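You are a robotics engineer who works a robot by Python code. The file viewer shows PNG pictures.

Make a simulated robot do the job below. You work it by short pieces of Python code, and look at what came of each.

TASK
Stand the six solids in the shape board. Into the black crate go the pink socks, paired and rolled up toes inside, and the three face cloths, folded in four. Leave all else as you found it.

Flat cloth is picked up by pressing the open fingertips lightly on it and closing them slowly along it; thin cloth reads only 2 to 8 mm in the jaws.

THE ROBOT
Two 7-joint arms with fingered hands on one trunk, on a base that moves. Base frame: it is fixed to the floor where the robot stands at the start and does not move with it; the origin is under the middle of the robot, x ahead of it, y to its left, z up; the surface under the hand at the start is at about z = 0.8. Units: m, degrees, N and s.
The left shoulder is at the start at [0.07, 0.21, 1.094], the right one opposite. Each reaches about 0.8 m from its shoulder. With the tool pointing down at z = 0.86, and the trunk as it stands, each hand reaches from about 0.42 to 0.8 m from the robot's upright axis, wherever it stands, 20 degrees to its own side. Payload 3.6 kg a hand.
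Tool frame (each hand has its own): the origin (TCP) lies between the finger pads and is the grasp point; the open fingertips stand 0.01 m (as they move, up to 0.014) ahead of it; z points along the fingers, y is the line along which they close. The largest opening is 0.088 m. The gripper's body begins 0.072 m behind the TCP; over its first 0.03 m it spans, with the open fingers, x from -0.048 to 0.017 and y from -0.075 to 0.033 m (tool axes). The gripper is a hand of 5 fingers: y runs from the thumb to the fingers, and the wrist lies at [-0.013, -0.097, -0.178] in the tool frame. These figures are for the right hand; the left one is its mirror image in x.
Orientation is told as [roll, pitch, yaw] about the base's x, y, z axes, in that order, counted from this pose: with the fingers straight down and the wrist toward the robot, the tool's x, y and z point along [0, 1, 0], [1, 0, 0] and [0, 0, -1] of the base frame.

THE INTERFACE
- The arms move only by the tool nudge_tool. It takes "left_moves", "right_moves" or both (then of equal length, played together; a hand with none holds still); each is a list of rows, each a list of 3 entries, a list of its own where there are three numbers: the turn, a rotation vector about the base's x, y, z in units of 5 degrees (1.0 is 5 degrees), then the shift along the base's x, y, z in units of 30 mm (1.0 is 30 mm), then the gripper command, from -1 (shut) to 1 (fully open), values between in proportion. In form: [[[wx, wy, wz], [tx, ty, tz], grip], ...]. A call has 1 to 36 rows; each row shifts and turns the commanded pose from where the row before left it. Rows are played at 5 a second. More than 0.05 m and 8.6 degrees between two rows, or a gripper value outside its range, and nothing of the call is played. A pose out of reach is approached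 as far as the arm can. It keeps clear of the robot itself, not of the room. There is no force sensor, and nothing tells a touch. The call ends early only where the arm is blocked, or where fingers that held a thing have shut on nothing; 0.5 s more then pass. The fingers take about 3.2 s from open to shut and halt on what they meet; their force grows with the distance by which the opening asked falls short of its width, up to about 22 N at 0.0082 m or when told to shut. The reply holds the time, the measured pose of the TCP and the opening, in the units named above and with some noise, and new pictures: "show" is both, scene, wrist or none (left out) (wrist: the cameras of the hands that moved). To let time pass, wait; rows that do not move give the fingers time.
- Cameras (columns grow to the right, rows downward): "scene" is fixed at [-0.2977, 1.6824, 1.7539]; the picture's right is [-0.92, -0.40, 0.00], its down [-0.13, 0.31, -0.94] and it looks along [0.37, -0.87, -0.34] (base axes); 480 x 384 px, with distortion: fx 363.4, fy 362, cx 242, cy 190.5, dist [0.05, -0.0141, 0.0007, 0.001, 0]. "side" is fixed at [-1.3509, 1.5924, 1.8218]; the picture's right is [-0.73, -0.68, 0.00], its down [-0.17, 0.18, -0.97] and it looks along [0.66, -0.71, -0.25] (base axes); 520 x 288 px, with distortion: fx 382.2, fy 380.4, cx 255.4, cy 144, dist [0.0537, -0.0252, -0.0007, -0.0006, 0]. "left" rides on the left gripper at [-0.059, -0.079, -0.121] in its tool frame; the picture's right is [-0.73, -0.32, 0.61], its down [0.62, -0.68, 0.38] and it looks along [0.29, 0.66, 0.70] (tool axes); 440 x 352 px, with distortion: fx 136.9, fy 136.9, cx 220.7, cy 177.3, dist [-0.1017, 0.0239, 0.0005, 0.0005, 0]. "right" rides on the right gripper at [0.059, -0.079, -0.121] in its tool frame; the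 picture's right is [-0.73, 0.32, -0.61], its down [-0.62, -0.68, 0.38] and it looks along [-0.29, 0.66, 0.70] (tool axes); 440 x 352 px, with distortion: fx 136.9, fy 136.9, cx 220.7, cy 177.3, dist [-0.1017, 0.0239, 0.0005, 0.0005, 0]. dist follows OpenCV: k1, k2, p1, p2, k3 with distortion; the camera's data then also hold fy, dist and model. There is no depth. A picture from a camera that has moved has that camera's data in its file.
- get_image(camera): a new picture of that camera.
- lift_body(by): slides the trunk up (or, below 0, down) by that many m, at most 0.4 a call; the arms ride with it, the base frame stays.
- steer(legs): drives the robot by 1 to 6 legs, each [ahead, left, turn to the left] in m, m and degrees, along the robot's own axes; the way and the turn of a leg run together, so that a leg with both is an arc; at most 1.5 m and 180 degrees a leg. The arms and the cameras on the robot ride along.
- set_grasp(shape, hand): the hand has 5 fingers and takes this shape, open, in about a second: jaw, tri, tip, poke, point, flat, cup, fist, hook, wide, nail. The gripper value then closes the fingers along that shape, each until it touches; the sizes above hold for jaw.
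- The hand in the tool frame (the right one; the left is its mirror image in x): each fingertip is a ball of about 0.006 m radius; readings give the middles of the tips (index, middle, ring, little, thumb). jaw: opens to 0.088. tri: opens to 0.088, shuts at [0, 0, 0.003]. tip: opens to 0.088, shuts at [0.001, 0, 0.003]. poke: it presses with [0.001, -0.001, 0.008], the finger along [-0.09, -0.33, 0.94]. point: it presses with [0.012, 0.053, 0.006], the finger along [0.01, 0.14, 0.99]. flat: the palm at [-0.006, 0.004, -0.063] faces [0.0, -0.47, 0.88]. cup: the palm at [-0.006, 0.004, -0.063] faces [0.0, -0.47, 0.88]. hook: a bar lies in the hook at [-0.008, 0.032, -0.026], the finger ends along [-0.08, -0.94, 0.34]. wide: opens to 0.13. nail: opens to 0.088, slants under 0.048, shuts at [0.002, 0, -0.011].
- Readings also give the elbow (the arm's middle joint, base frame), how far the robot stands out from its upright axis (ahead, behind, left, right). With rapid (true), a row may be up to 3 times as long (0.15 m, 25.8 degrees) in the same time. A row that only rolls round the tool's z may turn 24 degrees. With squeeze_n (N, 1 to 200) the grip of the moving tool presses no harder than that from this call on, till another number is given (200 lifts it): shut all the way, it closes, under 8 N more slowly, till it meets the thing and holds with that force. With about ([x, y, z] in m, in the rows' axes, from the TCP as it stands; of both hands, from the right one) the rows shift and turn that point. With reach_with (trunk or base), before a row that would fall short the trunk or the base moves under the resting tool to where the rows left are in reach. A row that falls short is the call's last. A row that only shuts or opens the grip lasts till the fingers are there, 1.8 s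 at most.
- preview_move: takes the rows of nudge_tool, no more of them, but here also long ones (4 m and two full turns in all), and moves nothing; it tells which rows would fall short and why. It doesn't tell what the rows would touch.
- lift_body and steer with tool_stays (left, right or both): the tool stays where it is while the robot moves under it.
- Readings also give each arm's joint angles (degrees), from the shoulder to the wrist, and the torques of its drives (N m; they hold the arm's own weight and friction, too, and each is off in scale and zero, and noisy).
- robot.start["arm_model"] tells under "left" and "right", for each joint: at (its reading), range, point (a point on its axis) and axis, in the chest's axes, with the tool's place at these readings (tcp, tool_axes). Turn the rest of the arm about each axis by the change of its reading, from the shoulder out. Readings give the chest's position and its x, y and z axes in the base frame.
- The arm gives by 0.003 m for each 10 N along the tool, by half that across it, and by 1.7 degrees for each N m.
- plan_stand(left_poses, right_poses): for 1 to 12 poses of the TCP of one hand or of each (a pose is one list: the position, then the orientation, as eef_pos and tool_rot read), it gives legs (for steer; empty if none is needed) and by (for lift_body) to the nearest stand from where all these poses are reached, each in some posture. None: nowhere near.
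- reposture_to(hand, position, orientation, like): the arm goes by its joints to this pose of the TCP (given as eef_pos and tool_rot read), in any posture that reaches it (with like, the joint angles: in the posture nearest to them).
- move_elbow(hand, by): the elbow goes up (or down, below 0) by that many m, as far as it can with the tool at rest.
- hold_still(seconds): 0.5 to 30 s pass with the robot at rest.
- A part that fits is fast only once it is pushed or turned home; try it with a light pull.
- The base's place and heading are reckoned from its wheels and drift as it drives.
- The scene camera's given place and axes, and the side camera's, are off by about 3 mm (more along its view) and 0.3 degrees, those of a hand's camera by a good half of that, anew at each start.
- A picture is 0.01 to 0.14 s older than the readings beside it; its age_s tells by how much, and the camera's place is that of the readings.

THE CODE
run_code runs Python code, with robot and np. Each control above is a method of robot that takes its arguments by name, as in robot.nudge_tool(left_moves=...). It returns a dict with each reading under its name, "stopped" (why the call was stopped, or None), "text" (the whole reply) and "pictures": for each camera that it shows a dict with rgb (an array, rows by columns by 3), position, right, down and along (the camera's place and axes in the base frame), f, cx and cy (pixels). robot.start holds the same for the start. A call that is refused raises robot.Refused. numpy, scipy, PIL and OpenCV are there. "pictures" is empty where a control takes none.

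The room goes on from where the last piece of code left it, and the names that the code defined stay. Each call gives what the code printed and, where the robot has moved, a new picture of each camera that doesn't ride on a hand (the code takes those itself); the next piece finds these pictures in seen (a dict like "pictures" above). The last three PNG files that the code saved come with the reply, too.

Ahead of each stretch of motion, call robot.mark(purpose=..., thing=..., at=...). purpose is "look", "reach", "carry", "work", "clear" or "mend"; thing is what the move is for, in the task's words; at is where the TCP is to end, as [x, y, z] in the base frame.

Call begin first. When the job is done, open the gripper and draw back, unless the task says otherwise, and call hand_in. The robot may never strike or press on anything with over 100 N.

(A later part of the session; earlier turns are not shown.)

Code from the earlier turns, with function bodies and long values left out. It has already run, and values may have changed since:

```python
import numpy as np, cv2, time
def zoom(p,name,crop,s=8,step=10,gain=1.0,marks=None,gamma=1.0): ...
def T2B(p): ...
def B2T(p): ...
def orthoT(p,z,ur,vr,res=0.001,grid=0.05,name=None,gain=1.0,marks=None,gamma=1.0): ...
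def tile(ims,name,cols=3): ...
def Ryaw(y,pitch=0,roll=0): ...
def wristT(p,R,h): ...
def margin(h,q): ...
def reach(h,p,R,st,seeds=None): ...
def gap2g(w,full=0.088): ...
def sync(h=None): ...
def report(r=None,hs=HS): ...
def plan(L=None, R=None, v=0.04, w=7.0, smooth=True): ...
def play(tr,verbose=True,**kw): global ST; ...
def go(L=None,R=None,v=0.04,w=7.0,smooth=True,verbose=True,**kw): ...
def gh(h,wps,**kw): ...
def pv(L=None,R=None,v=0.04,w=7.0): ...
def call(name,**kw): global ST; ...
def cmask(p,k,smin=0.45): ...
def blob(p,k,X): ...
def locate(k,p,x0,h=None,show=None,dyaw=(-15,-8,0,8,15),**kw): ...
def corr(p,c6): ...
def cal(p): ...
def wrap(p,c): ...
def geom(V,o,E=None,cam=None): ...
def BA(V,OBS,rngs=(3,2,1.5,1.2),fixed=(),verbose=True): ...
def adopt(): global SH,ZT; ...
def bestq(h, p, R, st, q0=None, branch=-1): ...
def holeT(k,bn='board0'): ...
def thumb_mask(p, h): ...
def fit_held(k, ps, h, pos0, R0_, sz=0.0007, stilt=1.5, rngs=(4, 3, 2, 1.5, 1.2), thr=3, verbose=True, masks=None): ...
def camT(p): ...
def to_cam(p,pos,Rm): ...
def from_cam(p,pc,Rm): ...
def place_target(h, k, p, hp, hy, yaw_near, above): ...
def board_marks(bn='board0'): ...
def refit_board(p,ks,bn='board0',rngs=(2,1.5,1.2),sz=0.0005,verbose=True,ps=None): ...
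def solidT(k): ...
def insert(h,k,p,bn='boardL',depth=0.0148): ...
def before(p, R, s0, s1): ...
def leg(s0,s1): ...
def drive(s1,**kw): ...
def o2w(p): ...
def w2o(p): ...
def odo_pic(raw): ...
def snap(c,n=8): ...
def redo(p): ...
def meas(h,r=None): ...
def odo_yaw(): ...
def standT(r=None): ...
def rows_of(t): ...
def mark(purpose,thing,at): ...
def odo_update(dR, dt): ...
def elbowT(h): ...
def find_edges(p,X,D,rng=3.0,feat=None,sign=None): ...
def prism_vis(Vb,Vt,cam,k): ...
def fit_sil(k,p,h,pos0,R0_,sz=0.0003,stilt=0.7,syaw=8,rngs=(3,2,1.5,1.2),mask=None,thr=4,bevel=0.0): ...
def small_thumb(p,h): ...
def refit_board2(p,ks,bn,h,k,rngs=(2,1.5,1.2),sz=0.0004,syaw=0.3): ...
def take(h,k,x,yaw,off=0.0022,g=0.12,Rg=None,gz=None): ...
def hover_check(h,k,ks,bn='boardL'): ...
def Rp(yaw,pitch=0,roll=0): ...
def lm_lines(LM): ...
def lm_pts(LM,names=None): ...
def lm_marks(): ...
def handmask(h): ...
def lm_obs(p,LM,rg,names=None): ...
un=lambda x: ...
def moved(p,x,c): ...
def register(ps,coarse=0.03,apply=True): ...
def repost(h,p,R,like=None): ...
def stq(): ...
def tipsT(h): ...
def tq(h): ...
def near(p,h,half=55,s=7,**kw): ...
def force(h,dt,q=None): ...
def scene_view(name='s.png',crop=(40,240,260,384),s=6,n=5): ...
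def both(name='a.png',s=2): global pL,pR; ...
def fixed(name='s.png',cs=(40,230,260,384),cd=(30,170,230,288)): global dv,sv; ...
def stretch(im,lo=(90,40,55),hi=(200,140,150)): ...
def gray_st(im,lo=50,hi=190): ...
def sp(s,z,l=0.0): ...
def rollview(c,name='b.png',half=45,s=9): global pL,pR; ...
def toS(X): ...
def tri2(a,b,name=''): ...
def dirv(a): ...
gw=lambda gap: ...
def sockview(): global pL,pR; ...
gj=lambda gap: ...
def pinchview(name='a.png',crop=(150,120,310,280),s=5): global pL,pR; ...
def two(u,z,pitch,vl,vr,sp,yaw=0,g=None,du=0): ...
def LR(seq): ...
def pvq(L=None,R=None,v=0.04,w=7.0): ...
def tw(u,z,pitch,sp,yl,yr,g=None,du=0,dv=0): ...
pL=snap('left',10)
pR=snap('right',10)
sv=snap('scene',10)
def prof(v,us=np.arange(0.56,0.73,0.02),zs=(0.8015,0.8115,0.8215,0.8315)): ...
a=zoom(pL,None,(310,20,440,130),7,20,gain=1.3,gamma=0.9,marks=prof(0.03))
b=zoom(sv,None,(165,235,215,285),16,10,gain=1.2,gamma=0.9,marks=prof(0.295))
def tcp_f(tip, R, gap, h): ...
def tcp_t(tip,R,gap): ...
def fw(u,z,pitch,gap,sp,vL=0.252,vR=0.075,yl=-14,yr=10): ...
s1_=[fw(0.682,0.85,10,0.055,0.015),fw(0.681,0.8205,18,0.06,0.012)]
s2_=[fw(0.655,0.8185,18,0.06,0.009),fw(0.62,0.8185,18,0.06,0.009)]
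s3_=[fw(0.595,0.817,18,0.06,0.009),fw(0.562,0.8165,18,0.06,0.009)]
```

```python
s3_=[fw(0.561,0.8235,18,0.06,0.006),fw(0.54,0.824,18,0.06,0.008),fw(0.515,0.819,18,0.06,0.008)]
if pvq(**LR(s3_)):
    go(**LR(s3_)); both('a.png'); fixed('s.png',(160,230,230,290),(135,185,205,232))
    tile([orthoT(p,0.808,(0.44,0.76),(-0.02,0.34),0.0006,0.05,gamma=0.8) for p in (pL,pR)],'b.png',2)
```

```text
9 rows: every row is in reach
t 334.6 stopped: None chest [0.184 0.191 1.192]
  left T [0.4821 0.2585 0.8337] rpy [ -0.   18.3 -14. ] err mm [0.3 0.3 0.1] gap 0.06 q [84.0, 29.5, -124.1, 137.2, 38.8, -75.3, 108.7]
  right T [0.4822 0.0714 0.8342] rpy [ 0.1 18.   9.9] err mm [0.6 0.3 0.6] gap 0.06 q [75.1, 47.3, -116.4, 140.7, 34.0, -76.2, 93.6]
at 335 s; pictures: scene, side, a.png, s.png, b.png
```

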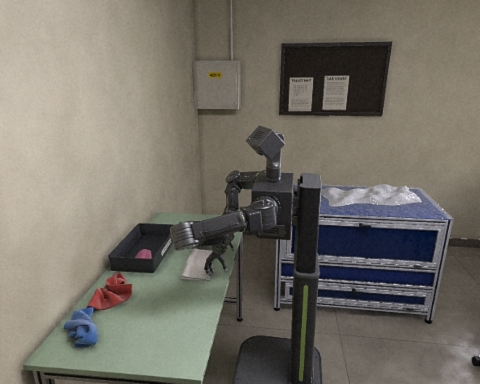

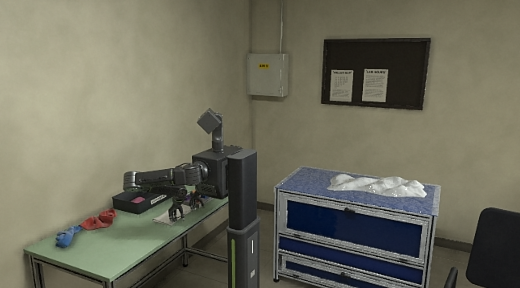

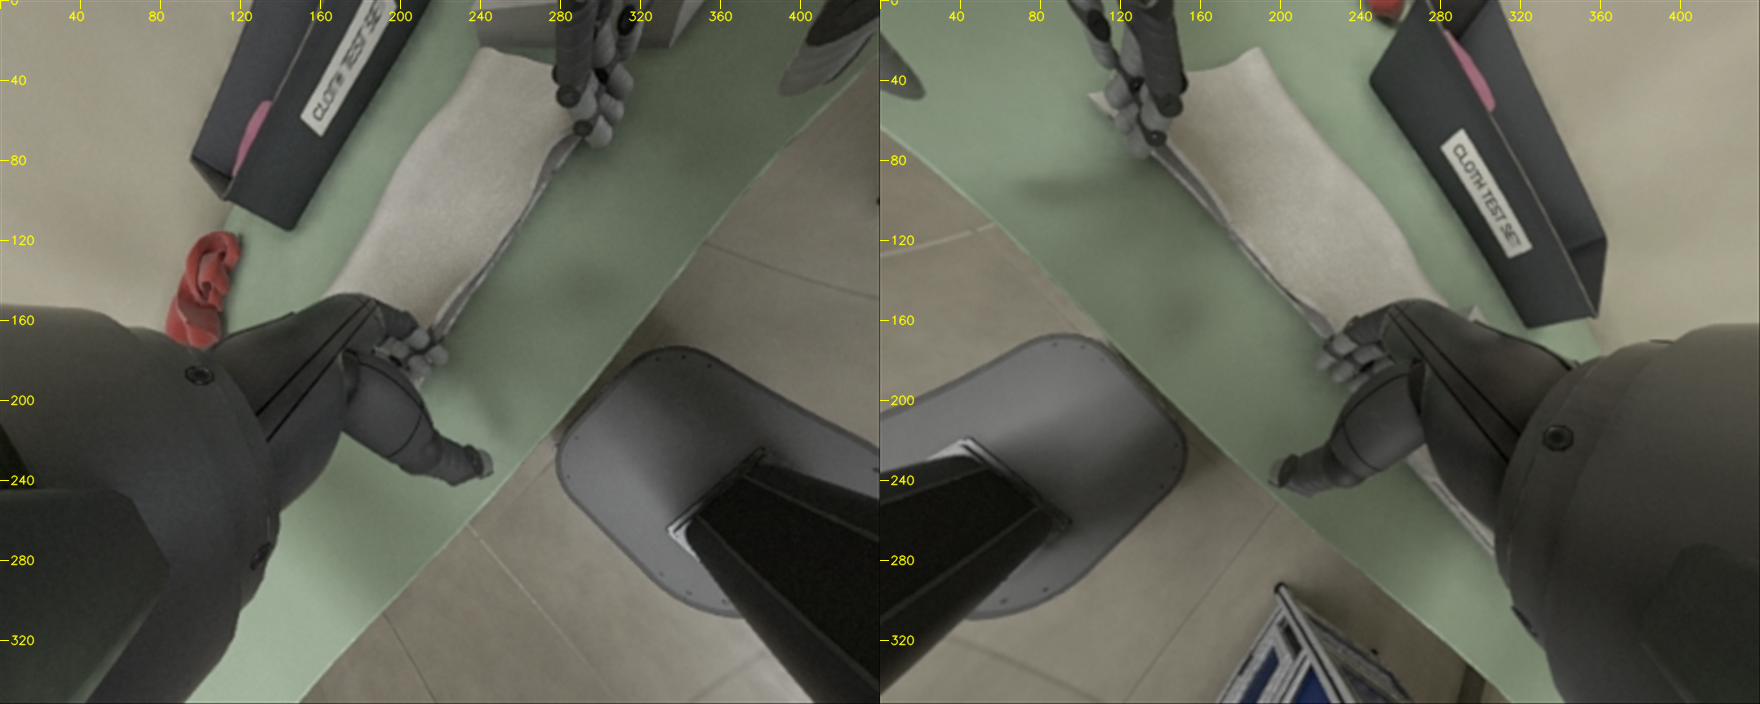

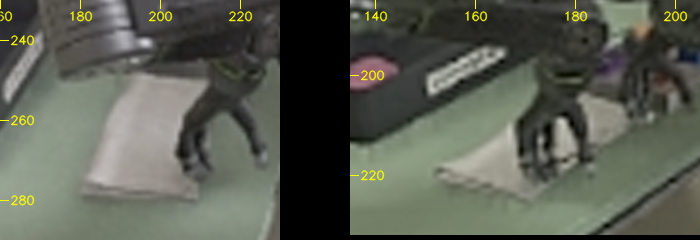

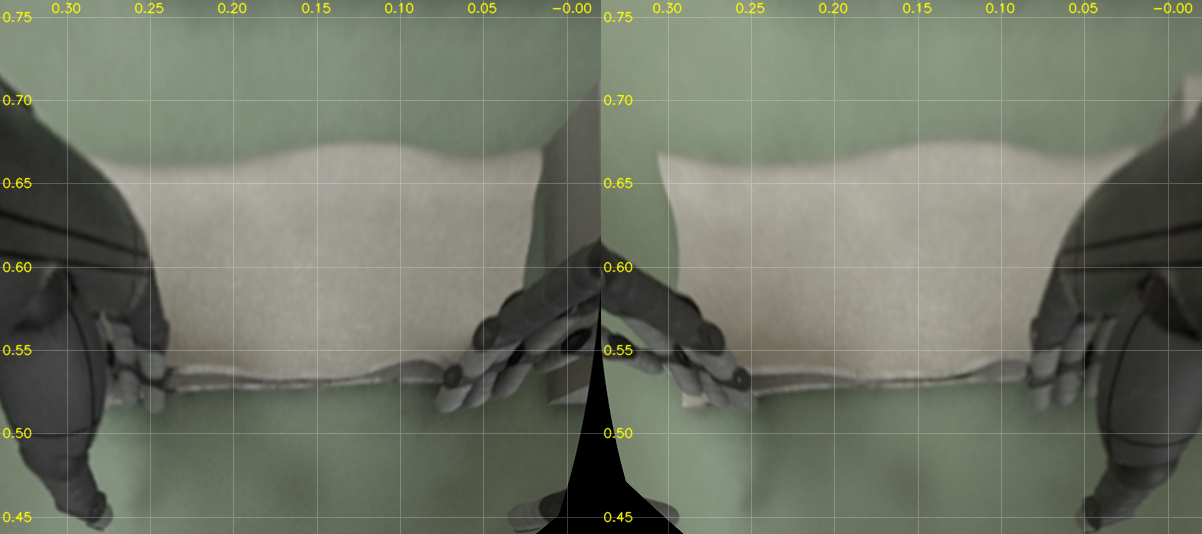

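```python
gp=0.046; Rr=Rp(90,3.5)
tipF=np.array([0.596,0.304,0.8075]); Pe=tcp_f(tipF,Rr,gp,'right'); print(Pe)
R=[((0.50,0.085,0.875),Rp(20,12),None,0.02),((0.58,0.22,0.875),Rp(70,5),gj(gp),0.03),(Pe+[0,0,0.045],Rr,None,0.03),(Pe+[0,0,0.018],None,None,0.012)]
L=[((0.51,0.29,0.88),Rp(-22,15),None,0.02),((0.66,0.43,0.92),Rp(-35,3),gj(0.04),0.03),((0.69,0.43,0.92),Rp(-35,0),None,0.03),(None,None,None)]
if pvq(L=L,R=R):
    mark('reach','white face cloth',Pe)
    go(L=L,R=R); print(tipsT('right')); both('a.png')
    tile([orthoT(p,0.806,(0.48,0.72),(0.12,0.38),0.0004,0.02,gamma=0.8) for p in (pL,pR)],'b.png',2)
```

```text
[0.594  0.2748 0.8128]
18 rows: every row is in reach
t 339.8 stopped: None chest [0.185 0.193 1.193]
  left T [0.6902 0.4304 0.92  ] rpy [  0.1   0.1 -35. ] err mm [ 0.2  0.4 -0. ] gap 0.0408 q [102.4, 67.8, -122.7, 115.2, 69.7, -33.7, 23.9]
  right T [0.5943 0.2755 0.8308] rpy [-0.   3.7 90.1] err mm [0.3 0.8 0. ] gap 0.0456 q [85.5, 12.8, -117.7, 97.0, 86.1, -29.0, -8.0]
[[0.5896 0.3046 0.826 ]
 [0.6031 0.3045 0.8261]
 [0.617  0.3041 0.8296]
 [0.6302 0.3077 0.8385]
 [0.5941 0.247  0.8302]]
at 340 s; pictures: scene, side, a.png, b.png
```

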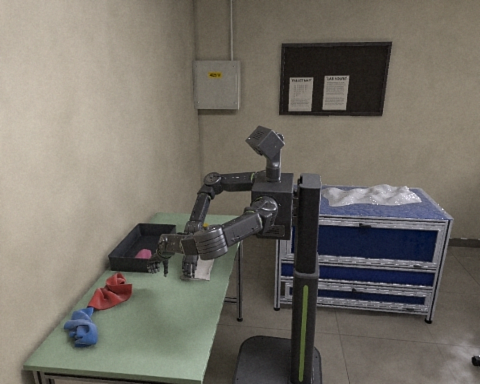

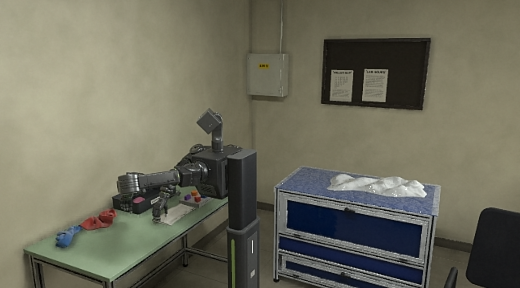

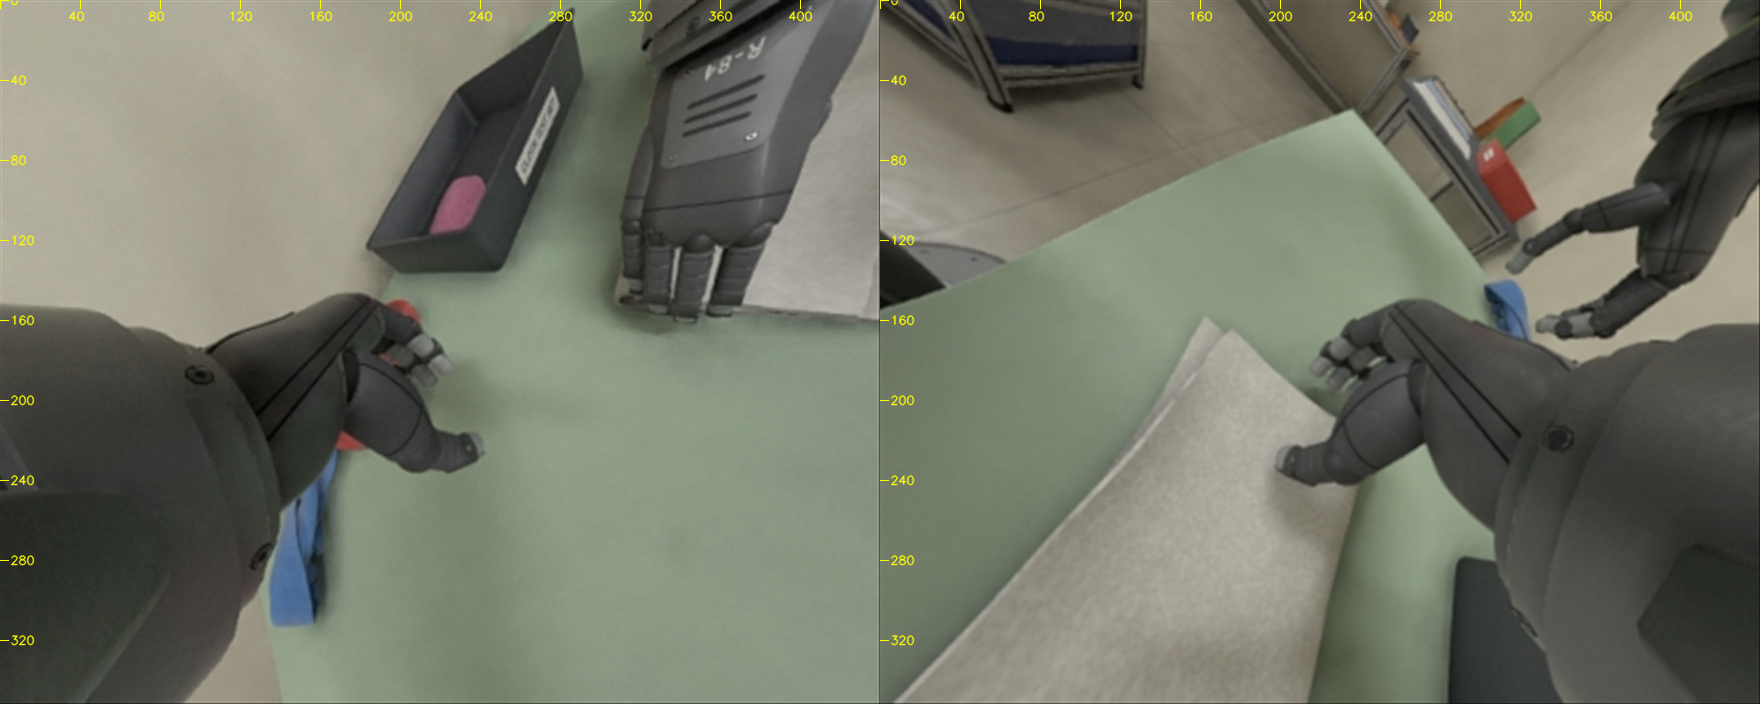

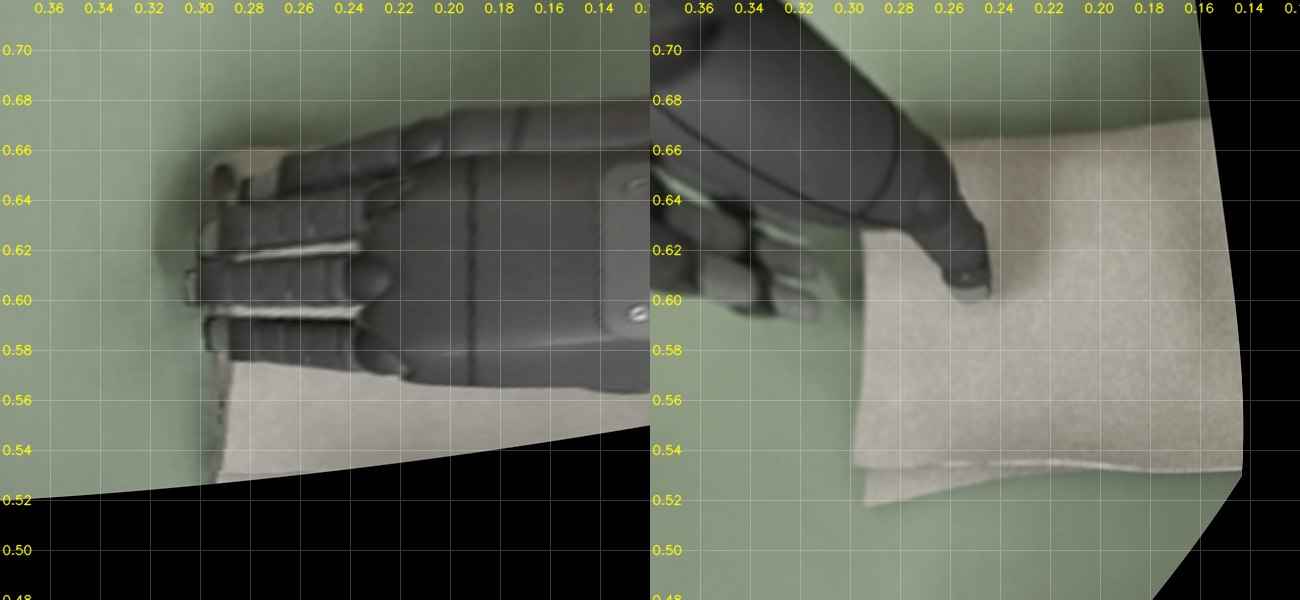

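```python
go(R=[((0.594,0.2742,0.817),None,None,0.01)],verbose=False); q0=tq('right')
go(R=[((0.594,0.2742,0.8118),None,None,2)],smooth=False); print(force('right',tq('right')-q0),tipsT('right'))
```

```text
t 341.7 stopped: None chest [0.185 0.193 1.193]
  right T [0.594  0.2748 0.8129] rpy [-0.   3.7 90.1] err mm [-0.   0.6  1.1] gap 0.046 q [83.2, 12.3, -118.3, 95.0, 85.0, -28.1, -8.9]
[-0.1 -1.7  4.3] [[0.5893 0.3038 0.8081]
 [0.6028 0.3038 0.8082]
 [0.6167 0.3033 0.8117]
 [0.6299 0.3069 0.8206]
 [0.5941 0.2448 0.8127]]
at 342 s; pictures: scene, side
```

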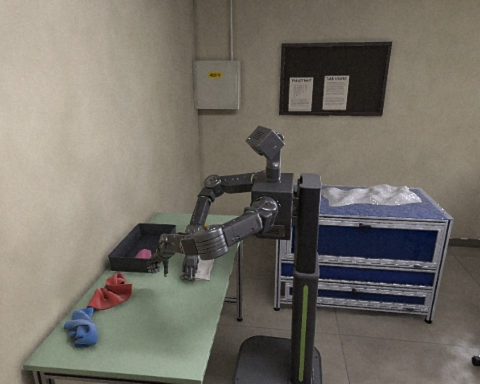

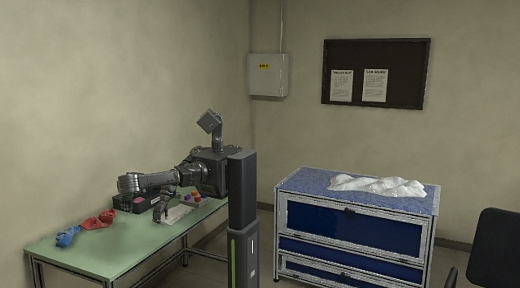

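```python
go(R=[((0.594,0.264,0.8115),Rp(90,5.5),gj(0.024),5),((0.594,0.2545,0.8115),Rp(90,8),-1,5),(None,None,None,2)],smooth=False); print(force('right',tq('right')-q0),tipsT('right'))
pL=snap('left',6); pR=snap('right',6)
tile([zoom(pL,None,(290,70,440,190),6,20,gamma=0.8),zoom(pR,None,(130,140,280,280),6,20,gamma=0.8)],'a.png',2)
```

```text
t 344.7 stopped: None chest [0.184 0.193 1.193]
  right T [0.5936 0.2559 0.8141] rpy [ 0.2  7.7 89.9] err mm [-0.4  1.4  2.6] gap 0.01 q [84.8, 13.1, -119.1, 96.3, 85.1, -31.5, -7.8]
[-1.8 -0.2  8.2] [[0.5903 0.2661 0.8097]
 [0.6029 0.2664 0.8097]
 [0.6183 0.2637 0.8121]
 [0.6293 0.2655 0.8229]
 [0.5922 0.2521 0.8144]]
at 345 s; pictures: scene, side, a.png
```

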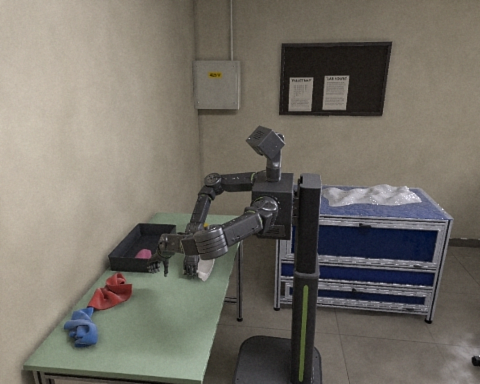

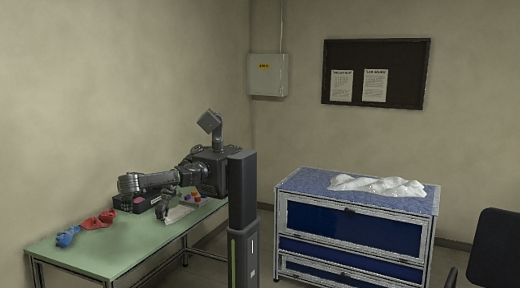

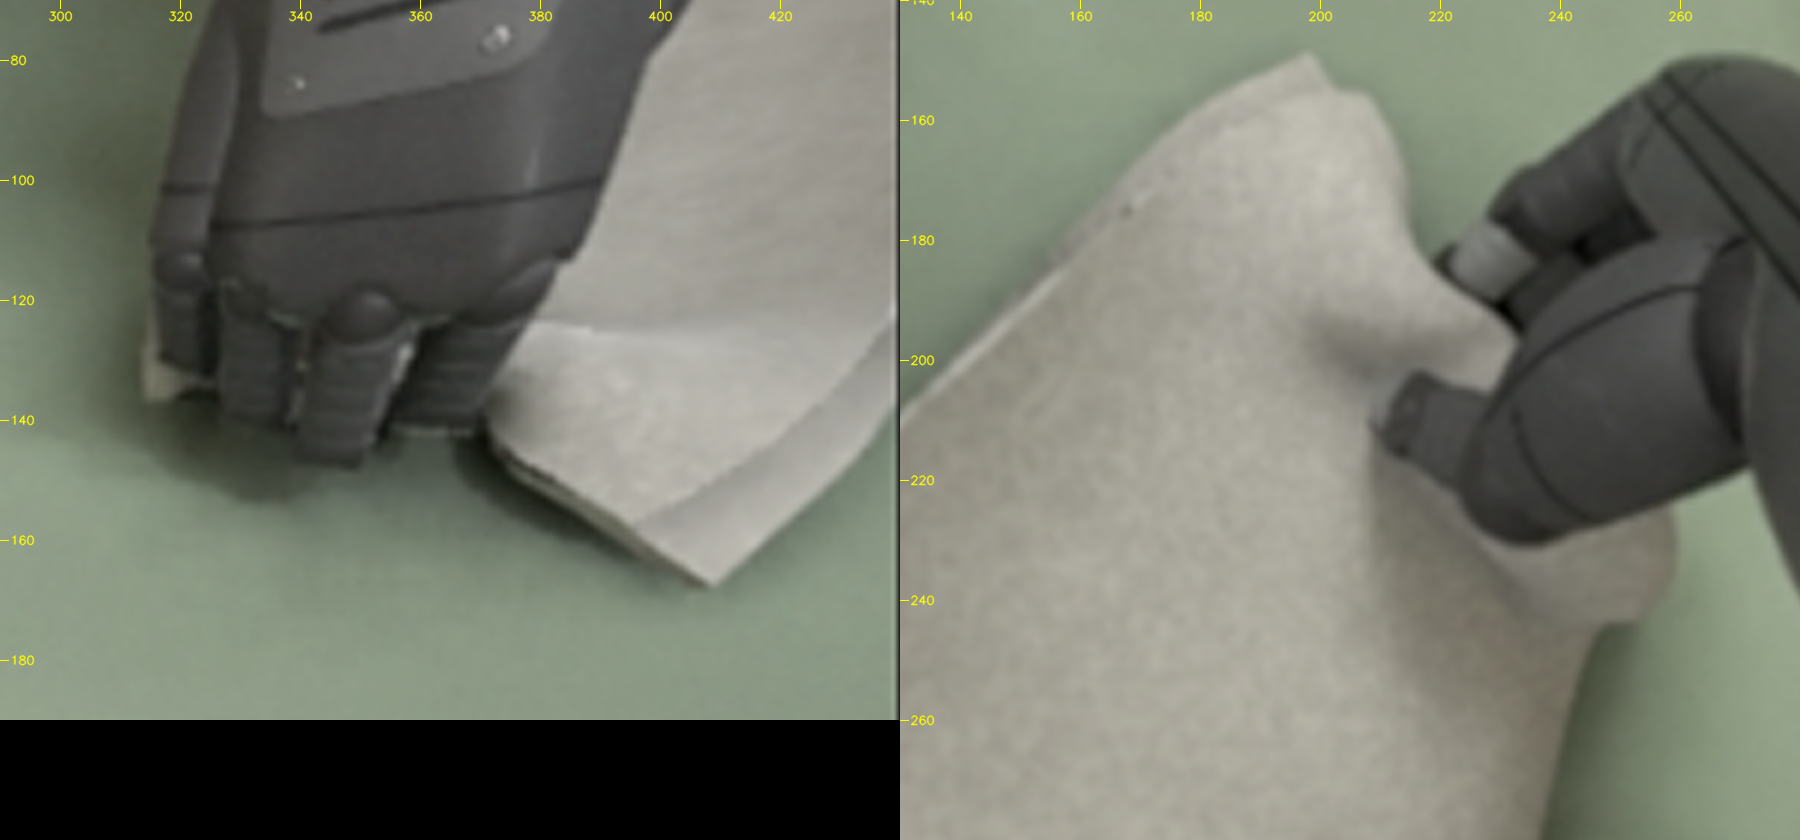

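```python
R1=[((0.596,0.25,0.84),Rp(90,5),None,0.01),((0.60,0.20,0.94),Rp(88,-5),None,0.025),((0.62,0.14,1.05),Rp(80,-15),None,0.03)]
R2=[((0.72,0.08,1.13),Rp(45,-25),None,0.035),((0.86,0.0,1.13),Rp(10,-30),None,0.035),((0.95,-0.03,1.08),Rp(0,-30),None,0.03)]
R3=[((0.955,-0.03,1.03),Rp(0,-28),None,0.02),((0.835,-0.03,0.915),Rp(0,-12),None,0.02),((0.925,-0.03,0.83),Rp(0,-5),None,0.02)]
pvq(R=R1+R2+R3)
if pvq(R=R1):
    mark('work','white face cloth',(0.925,-0.03,0.83))
    go(R=R1); both('a.png'); fixed('s.png',(150,190,250,290),(135,150,215,232))
```

```text
48 rows: every row is in reach
13 rows: every row is in reach
t 348.3 stopped: None chest [0.185 0.192 1.193]
  right T [0.6202 0.1397 1.0502] rpy [ -0.1 -15.   79.8] err mm [ 0.2 -0.3  0.2] gap 0.0032 q [99.0, 53.7, -99.7, 119.9, 114.8, -36.3, -27.7]
at 352 s; pictures: scene, side, a.png, s.png
```

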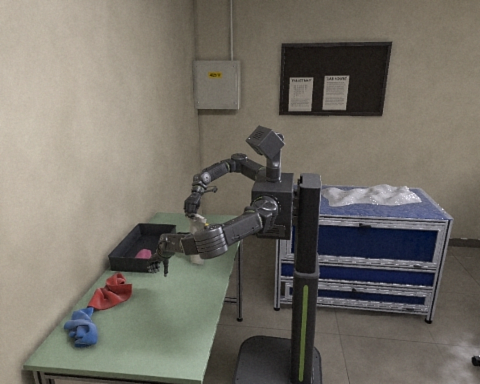

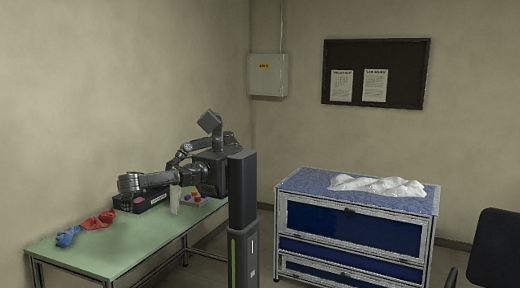

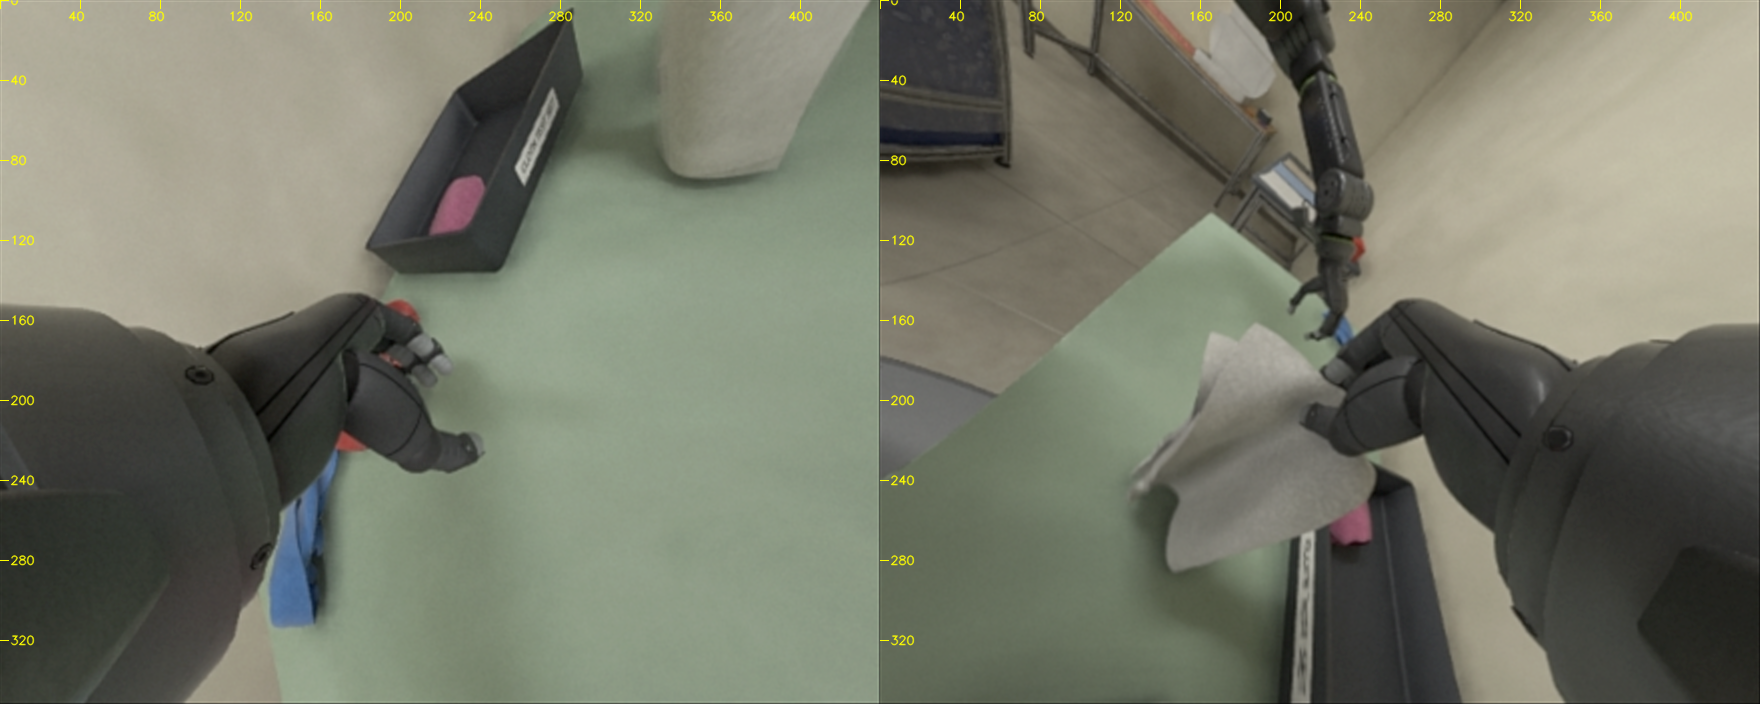

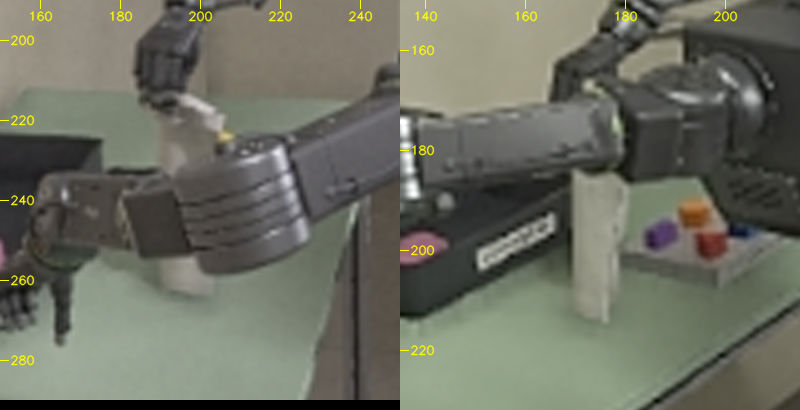

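```python
tile([orthoT(p,0.812,(0.50,0.74),(-0.02,0.26),0.0005,0.02,gamma=0.8,gain=1.2) for p in (pL,pR,sv)],'b.png',3)
tile([zoom(pR,None,(110,150,270,300),6,20,gamma=0.9,gain=1.3),zoom(pL,None,(300,0,440,120),6,20,gamma=0.9,gain=1.3)],'a.png',2); print(tipsT('right'))
```

```text
[[0.6214 0.1512 1.0485]
 [0.6316 0.1491 1.0495]
 [0.6446 0.1391 1.0515]
 [0.6555 0.1351 1.061 ]
 [0.6209 0.1374 1.0476]]
at 352 s; pictures: b.png, a.png
```

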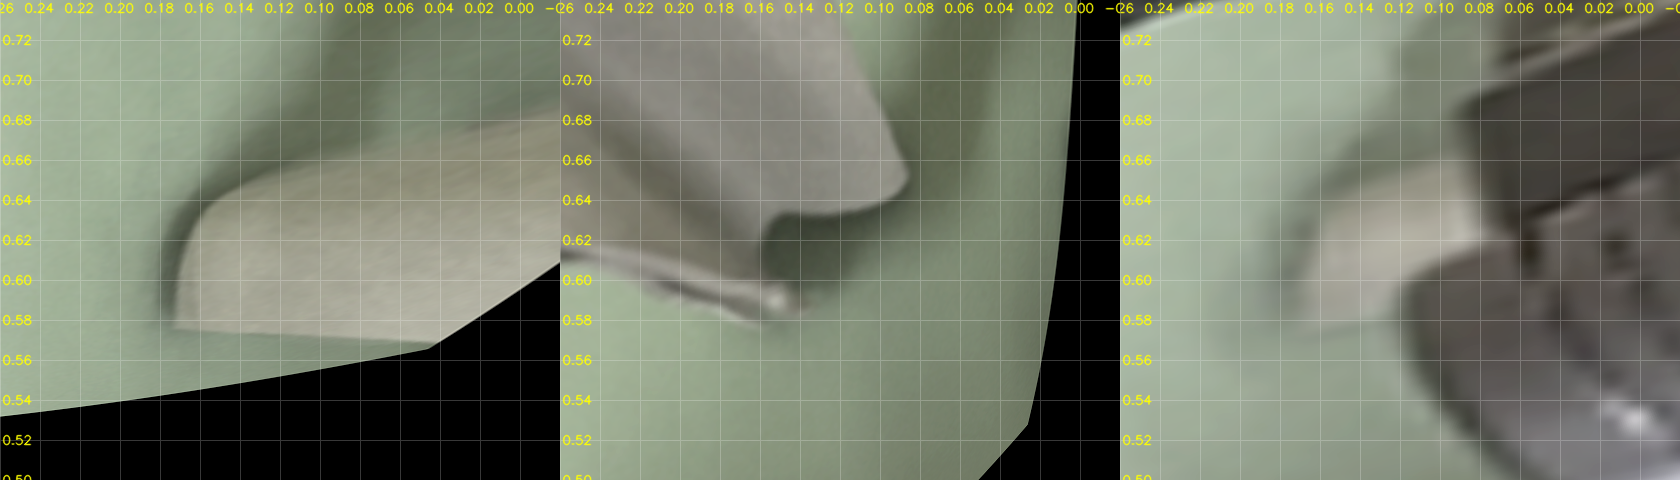

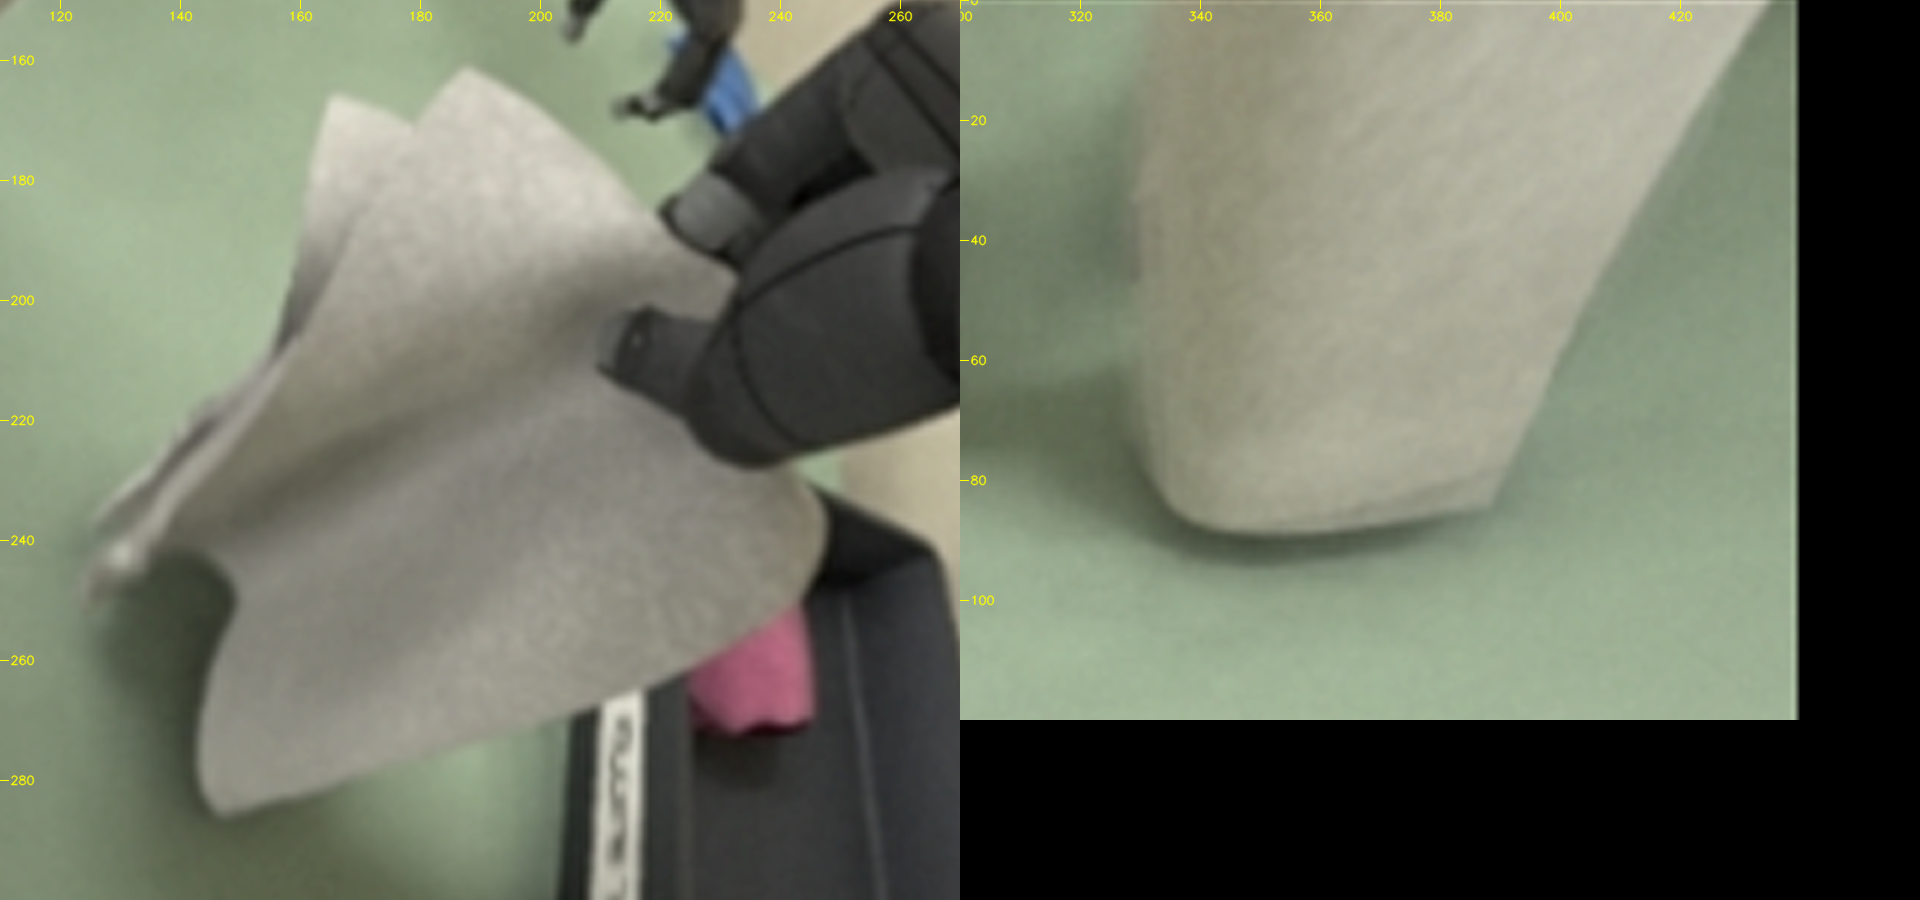

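```python
R2=[((0.70,0.10,1.135),Rp(55,-25),None,0.03),((0.86,0.01,1.14),Rp(30,-30),None,0.03),((0.955,-0.028,1.11),Rp(22,-30),None,0.025),((0.96,-0.028,1.062),Rp(22,-28),None,0.015)]
L2=[((0.72,0.41,0.96),Rp(-36,-3),None,0.03),((0.82,0.33,0.98),Rp(-40,-8),None,0.03),((0.87,0.28,0.98),Rp(-40,-10),None,0.03),(None,None,None)]
if pvq(L=L2,R=R2):
    mark('carry','white face cloth',(0.96,-0.028,1.062))
    go(L=L2,R=R2); both('a.png'); fixed('s.png',(100,180,200,280),(105,140,195,222))
```

```text
21 rows: every row is in reach
t 358.0 stopped: None chest [0.186 0.191 1.192]
  left T [0.87   0.2803 0.9804] rpy [  0.1  -9.8 -40.1] err mm [0.  0.3 0.4] gap 0.0408 q [95.4, 31.8, -109.1, 73.7, 96.4, -28.9, 3.5]
  right T [ 0.9598 -0.0272  1.0622] rpy [ -0.3 -28.2  22. ] err mm [-0.2  0.8  0.2] gap 0.0032 q [92.3, 34.5, -98.7, 56.0, 102.2, -19.7, -7.5]
at 359 s; pictures: scene, side, a.png, s.png
```

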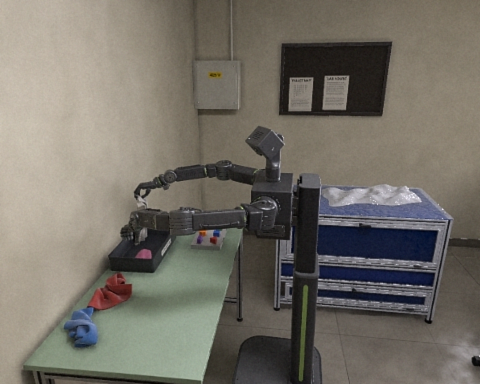

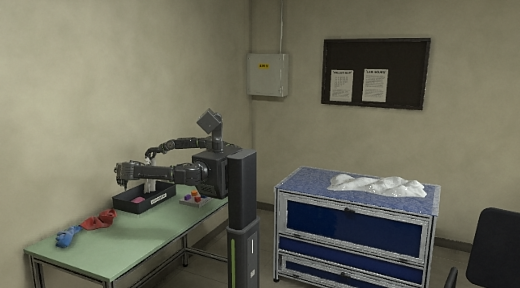

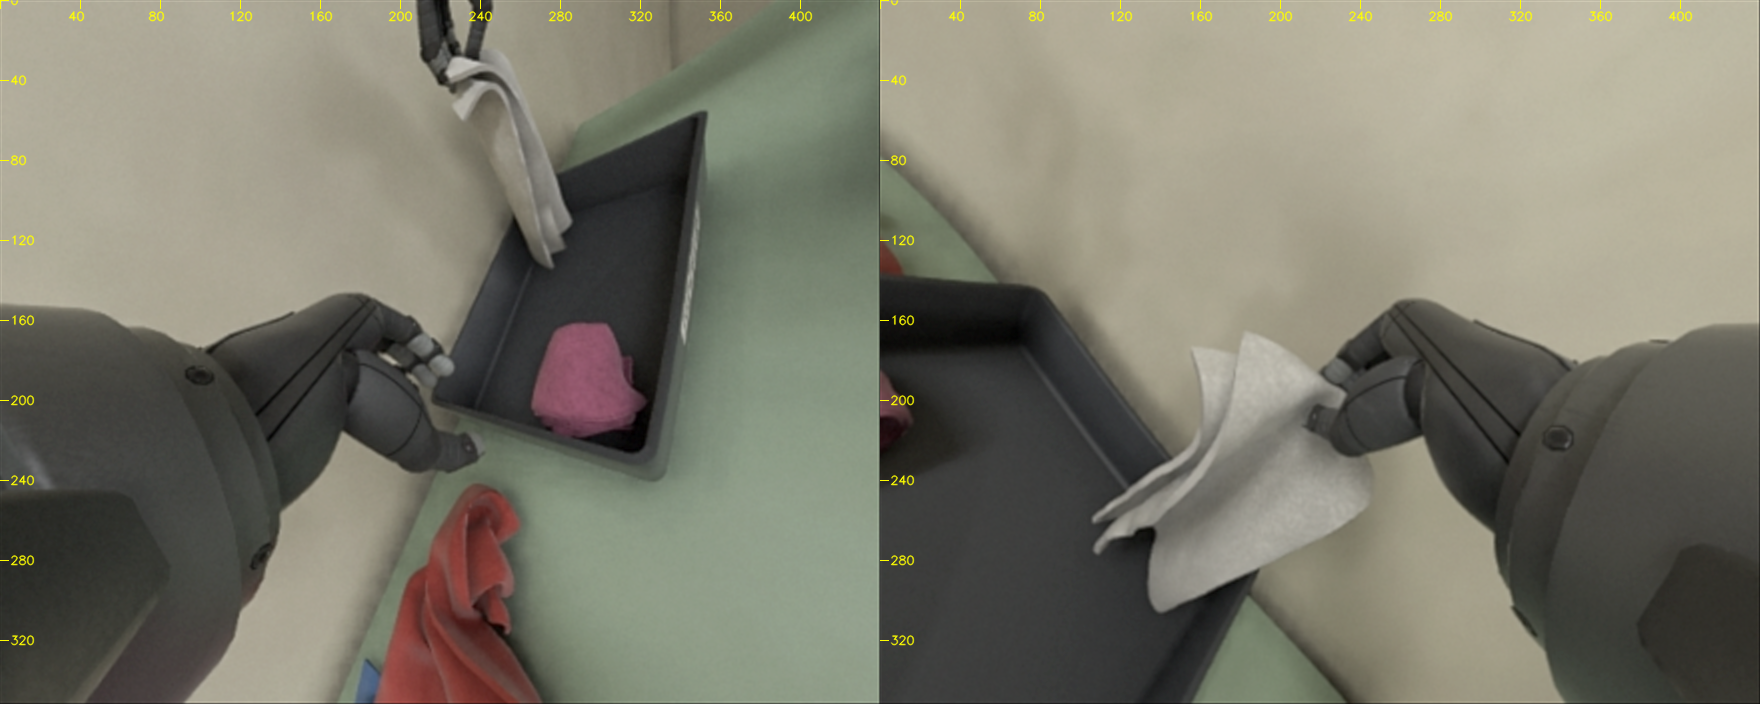

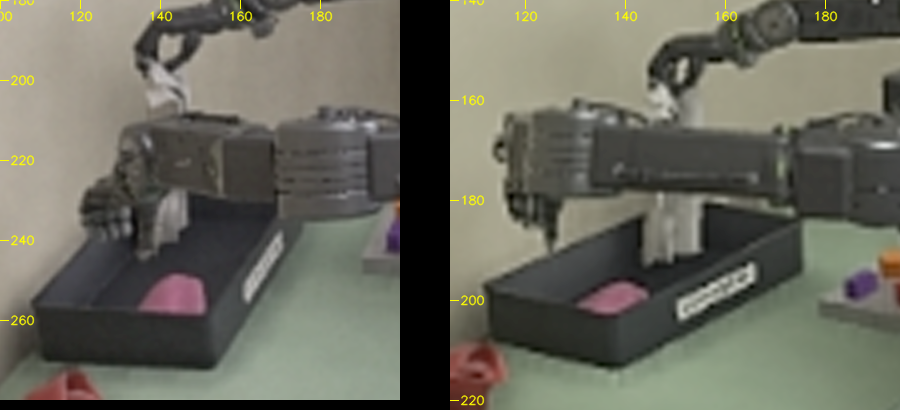

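```python
tile([zoom(pL,None,(200,10,320,150),7,20,gamma=0.9,gain=1.3),zoom(pR,None,(90,160,260,320),6,20,gamma=0.9,gain=1.3)],'a.png',2)
tri2((106.5,260),(275,133),'outer loose corner'); tri2((108,277),(281.5,125),'inner loose corner'); tri2((139,305),(285.5,111),'crease corner')
tile([orthoT(p,0.82,(0.78,1.04),(-0.14,0.16),0.0005,0.02,gamma=0.8,gain=1.2) for p in (pL,pR)],'b.png',2)
```

```text
outer loose corner T [0.9584 0.0225 0.8258] s,l,z [ 0.1734 -0.6538  0.8258] [array([ 0.5, -0.6]), array([ 0.4, -0. ])]
inner loose corner T [ 0.945  -0.0031  0.8276] s,l,z [ 0.148  -0.6677  0.8276] [array([ 0.6, -0.7]), array([ 0.4, -0. ])]
crease corner T [ 0.9569 -0.0762  0.8175] s,l,z [ 0.1176 -0.7352  0.8175] [array([-0. ,  0.1]), array([-0.,  0.])]
at 359 s; pictures: b.png
```

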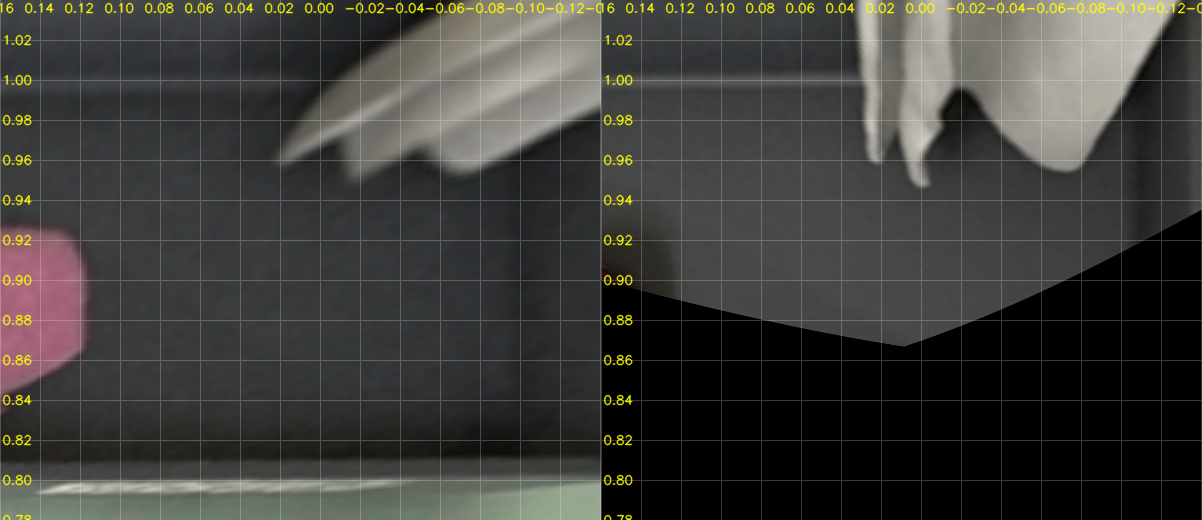

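```python
R3=[((0.96,-0.028,1.055),Rp(0,-28),None,0.01),((0.925,-0.028,1.03),Rp(0,-25),None,0.014),((0.87,-0.028,0.975),Rp(0,-18),None,0.016)]
if pvq(R=R3):
    mark('work','white face cloth',(0.93,-0.028,0.83))
    go(R=R3)
def crateview(vr=(-0.14,0.16),z=0.812,cl=(200,40,360,180),cr=(40,150,260,352)):
    global pL,pR
    pL=snap('left',6); pR=snap('right',6)
    tile([zoom(pL,None,cl,6,20,gamma=0.9,gain=1.3),zoom(pR,None,cr,4,20,gamma=0.9,gain=1.3)],'a.png',2)
    tile([orthoT(p,z,(0.78,1.04),vr,0.0005,0.02,gamma=0.8,gain=1.2) for p in (pL,pR)],'b.png',2)
crateview()
```

```text
13 rows: every row is in reach
t 363.1 stopped: None chest [0.186 0.191 1.193]
  right T [ 0.8702 -0.027   0.9754] rpy [ -0.3 -18.   -0.1] err mm [0.2 1.  0.4] gap 0.0028 q [94.0, 42.4, -109.8, 87.9, 37.2, -42.2, 75.9]
at 363 s; pictures: scene, side, a.png, b.png
```

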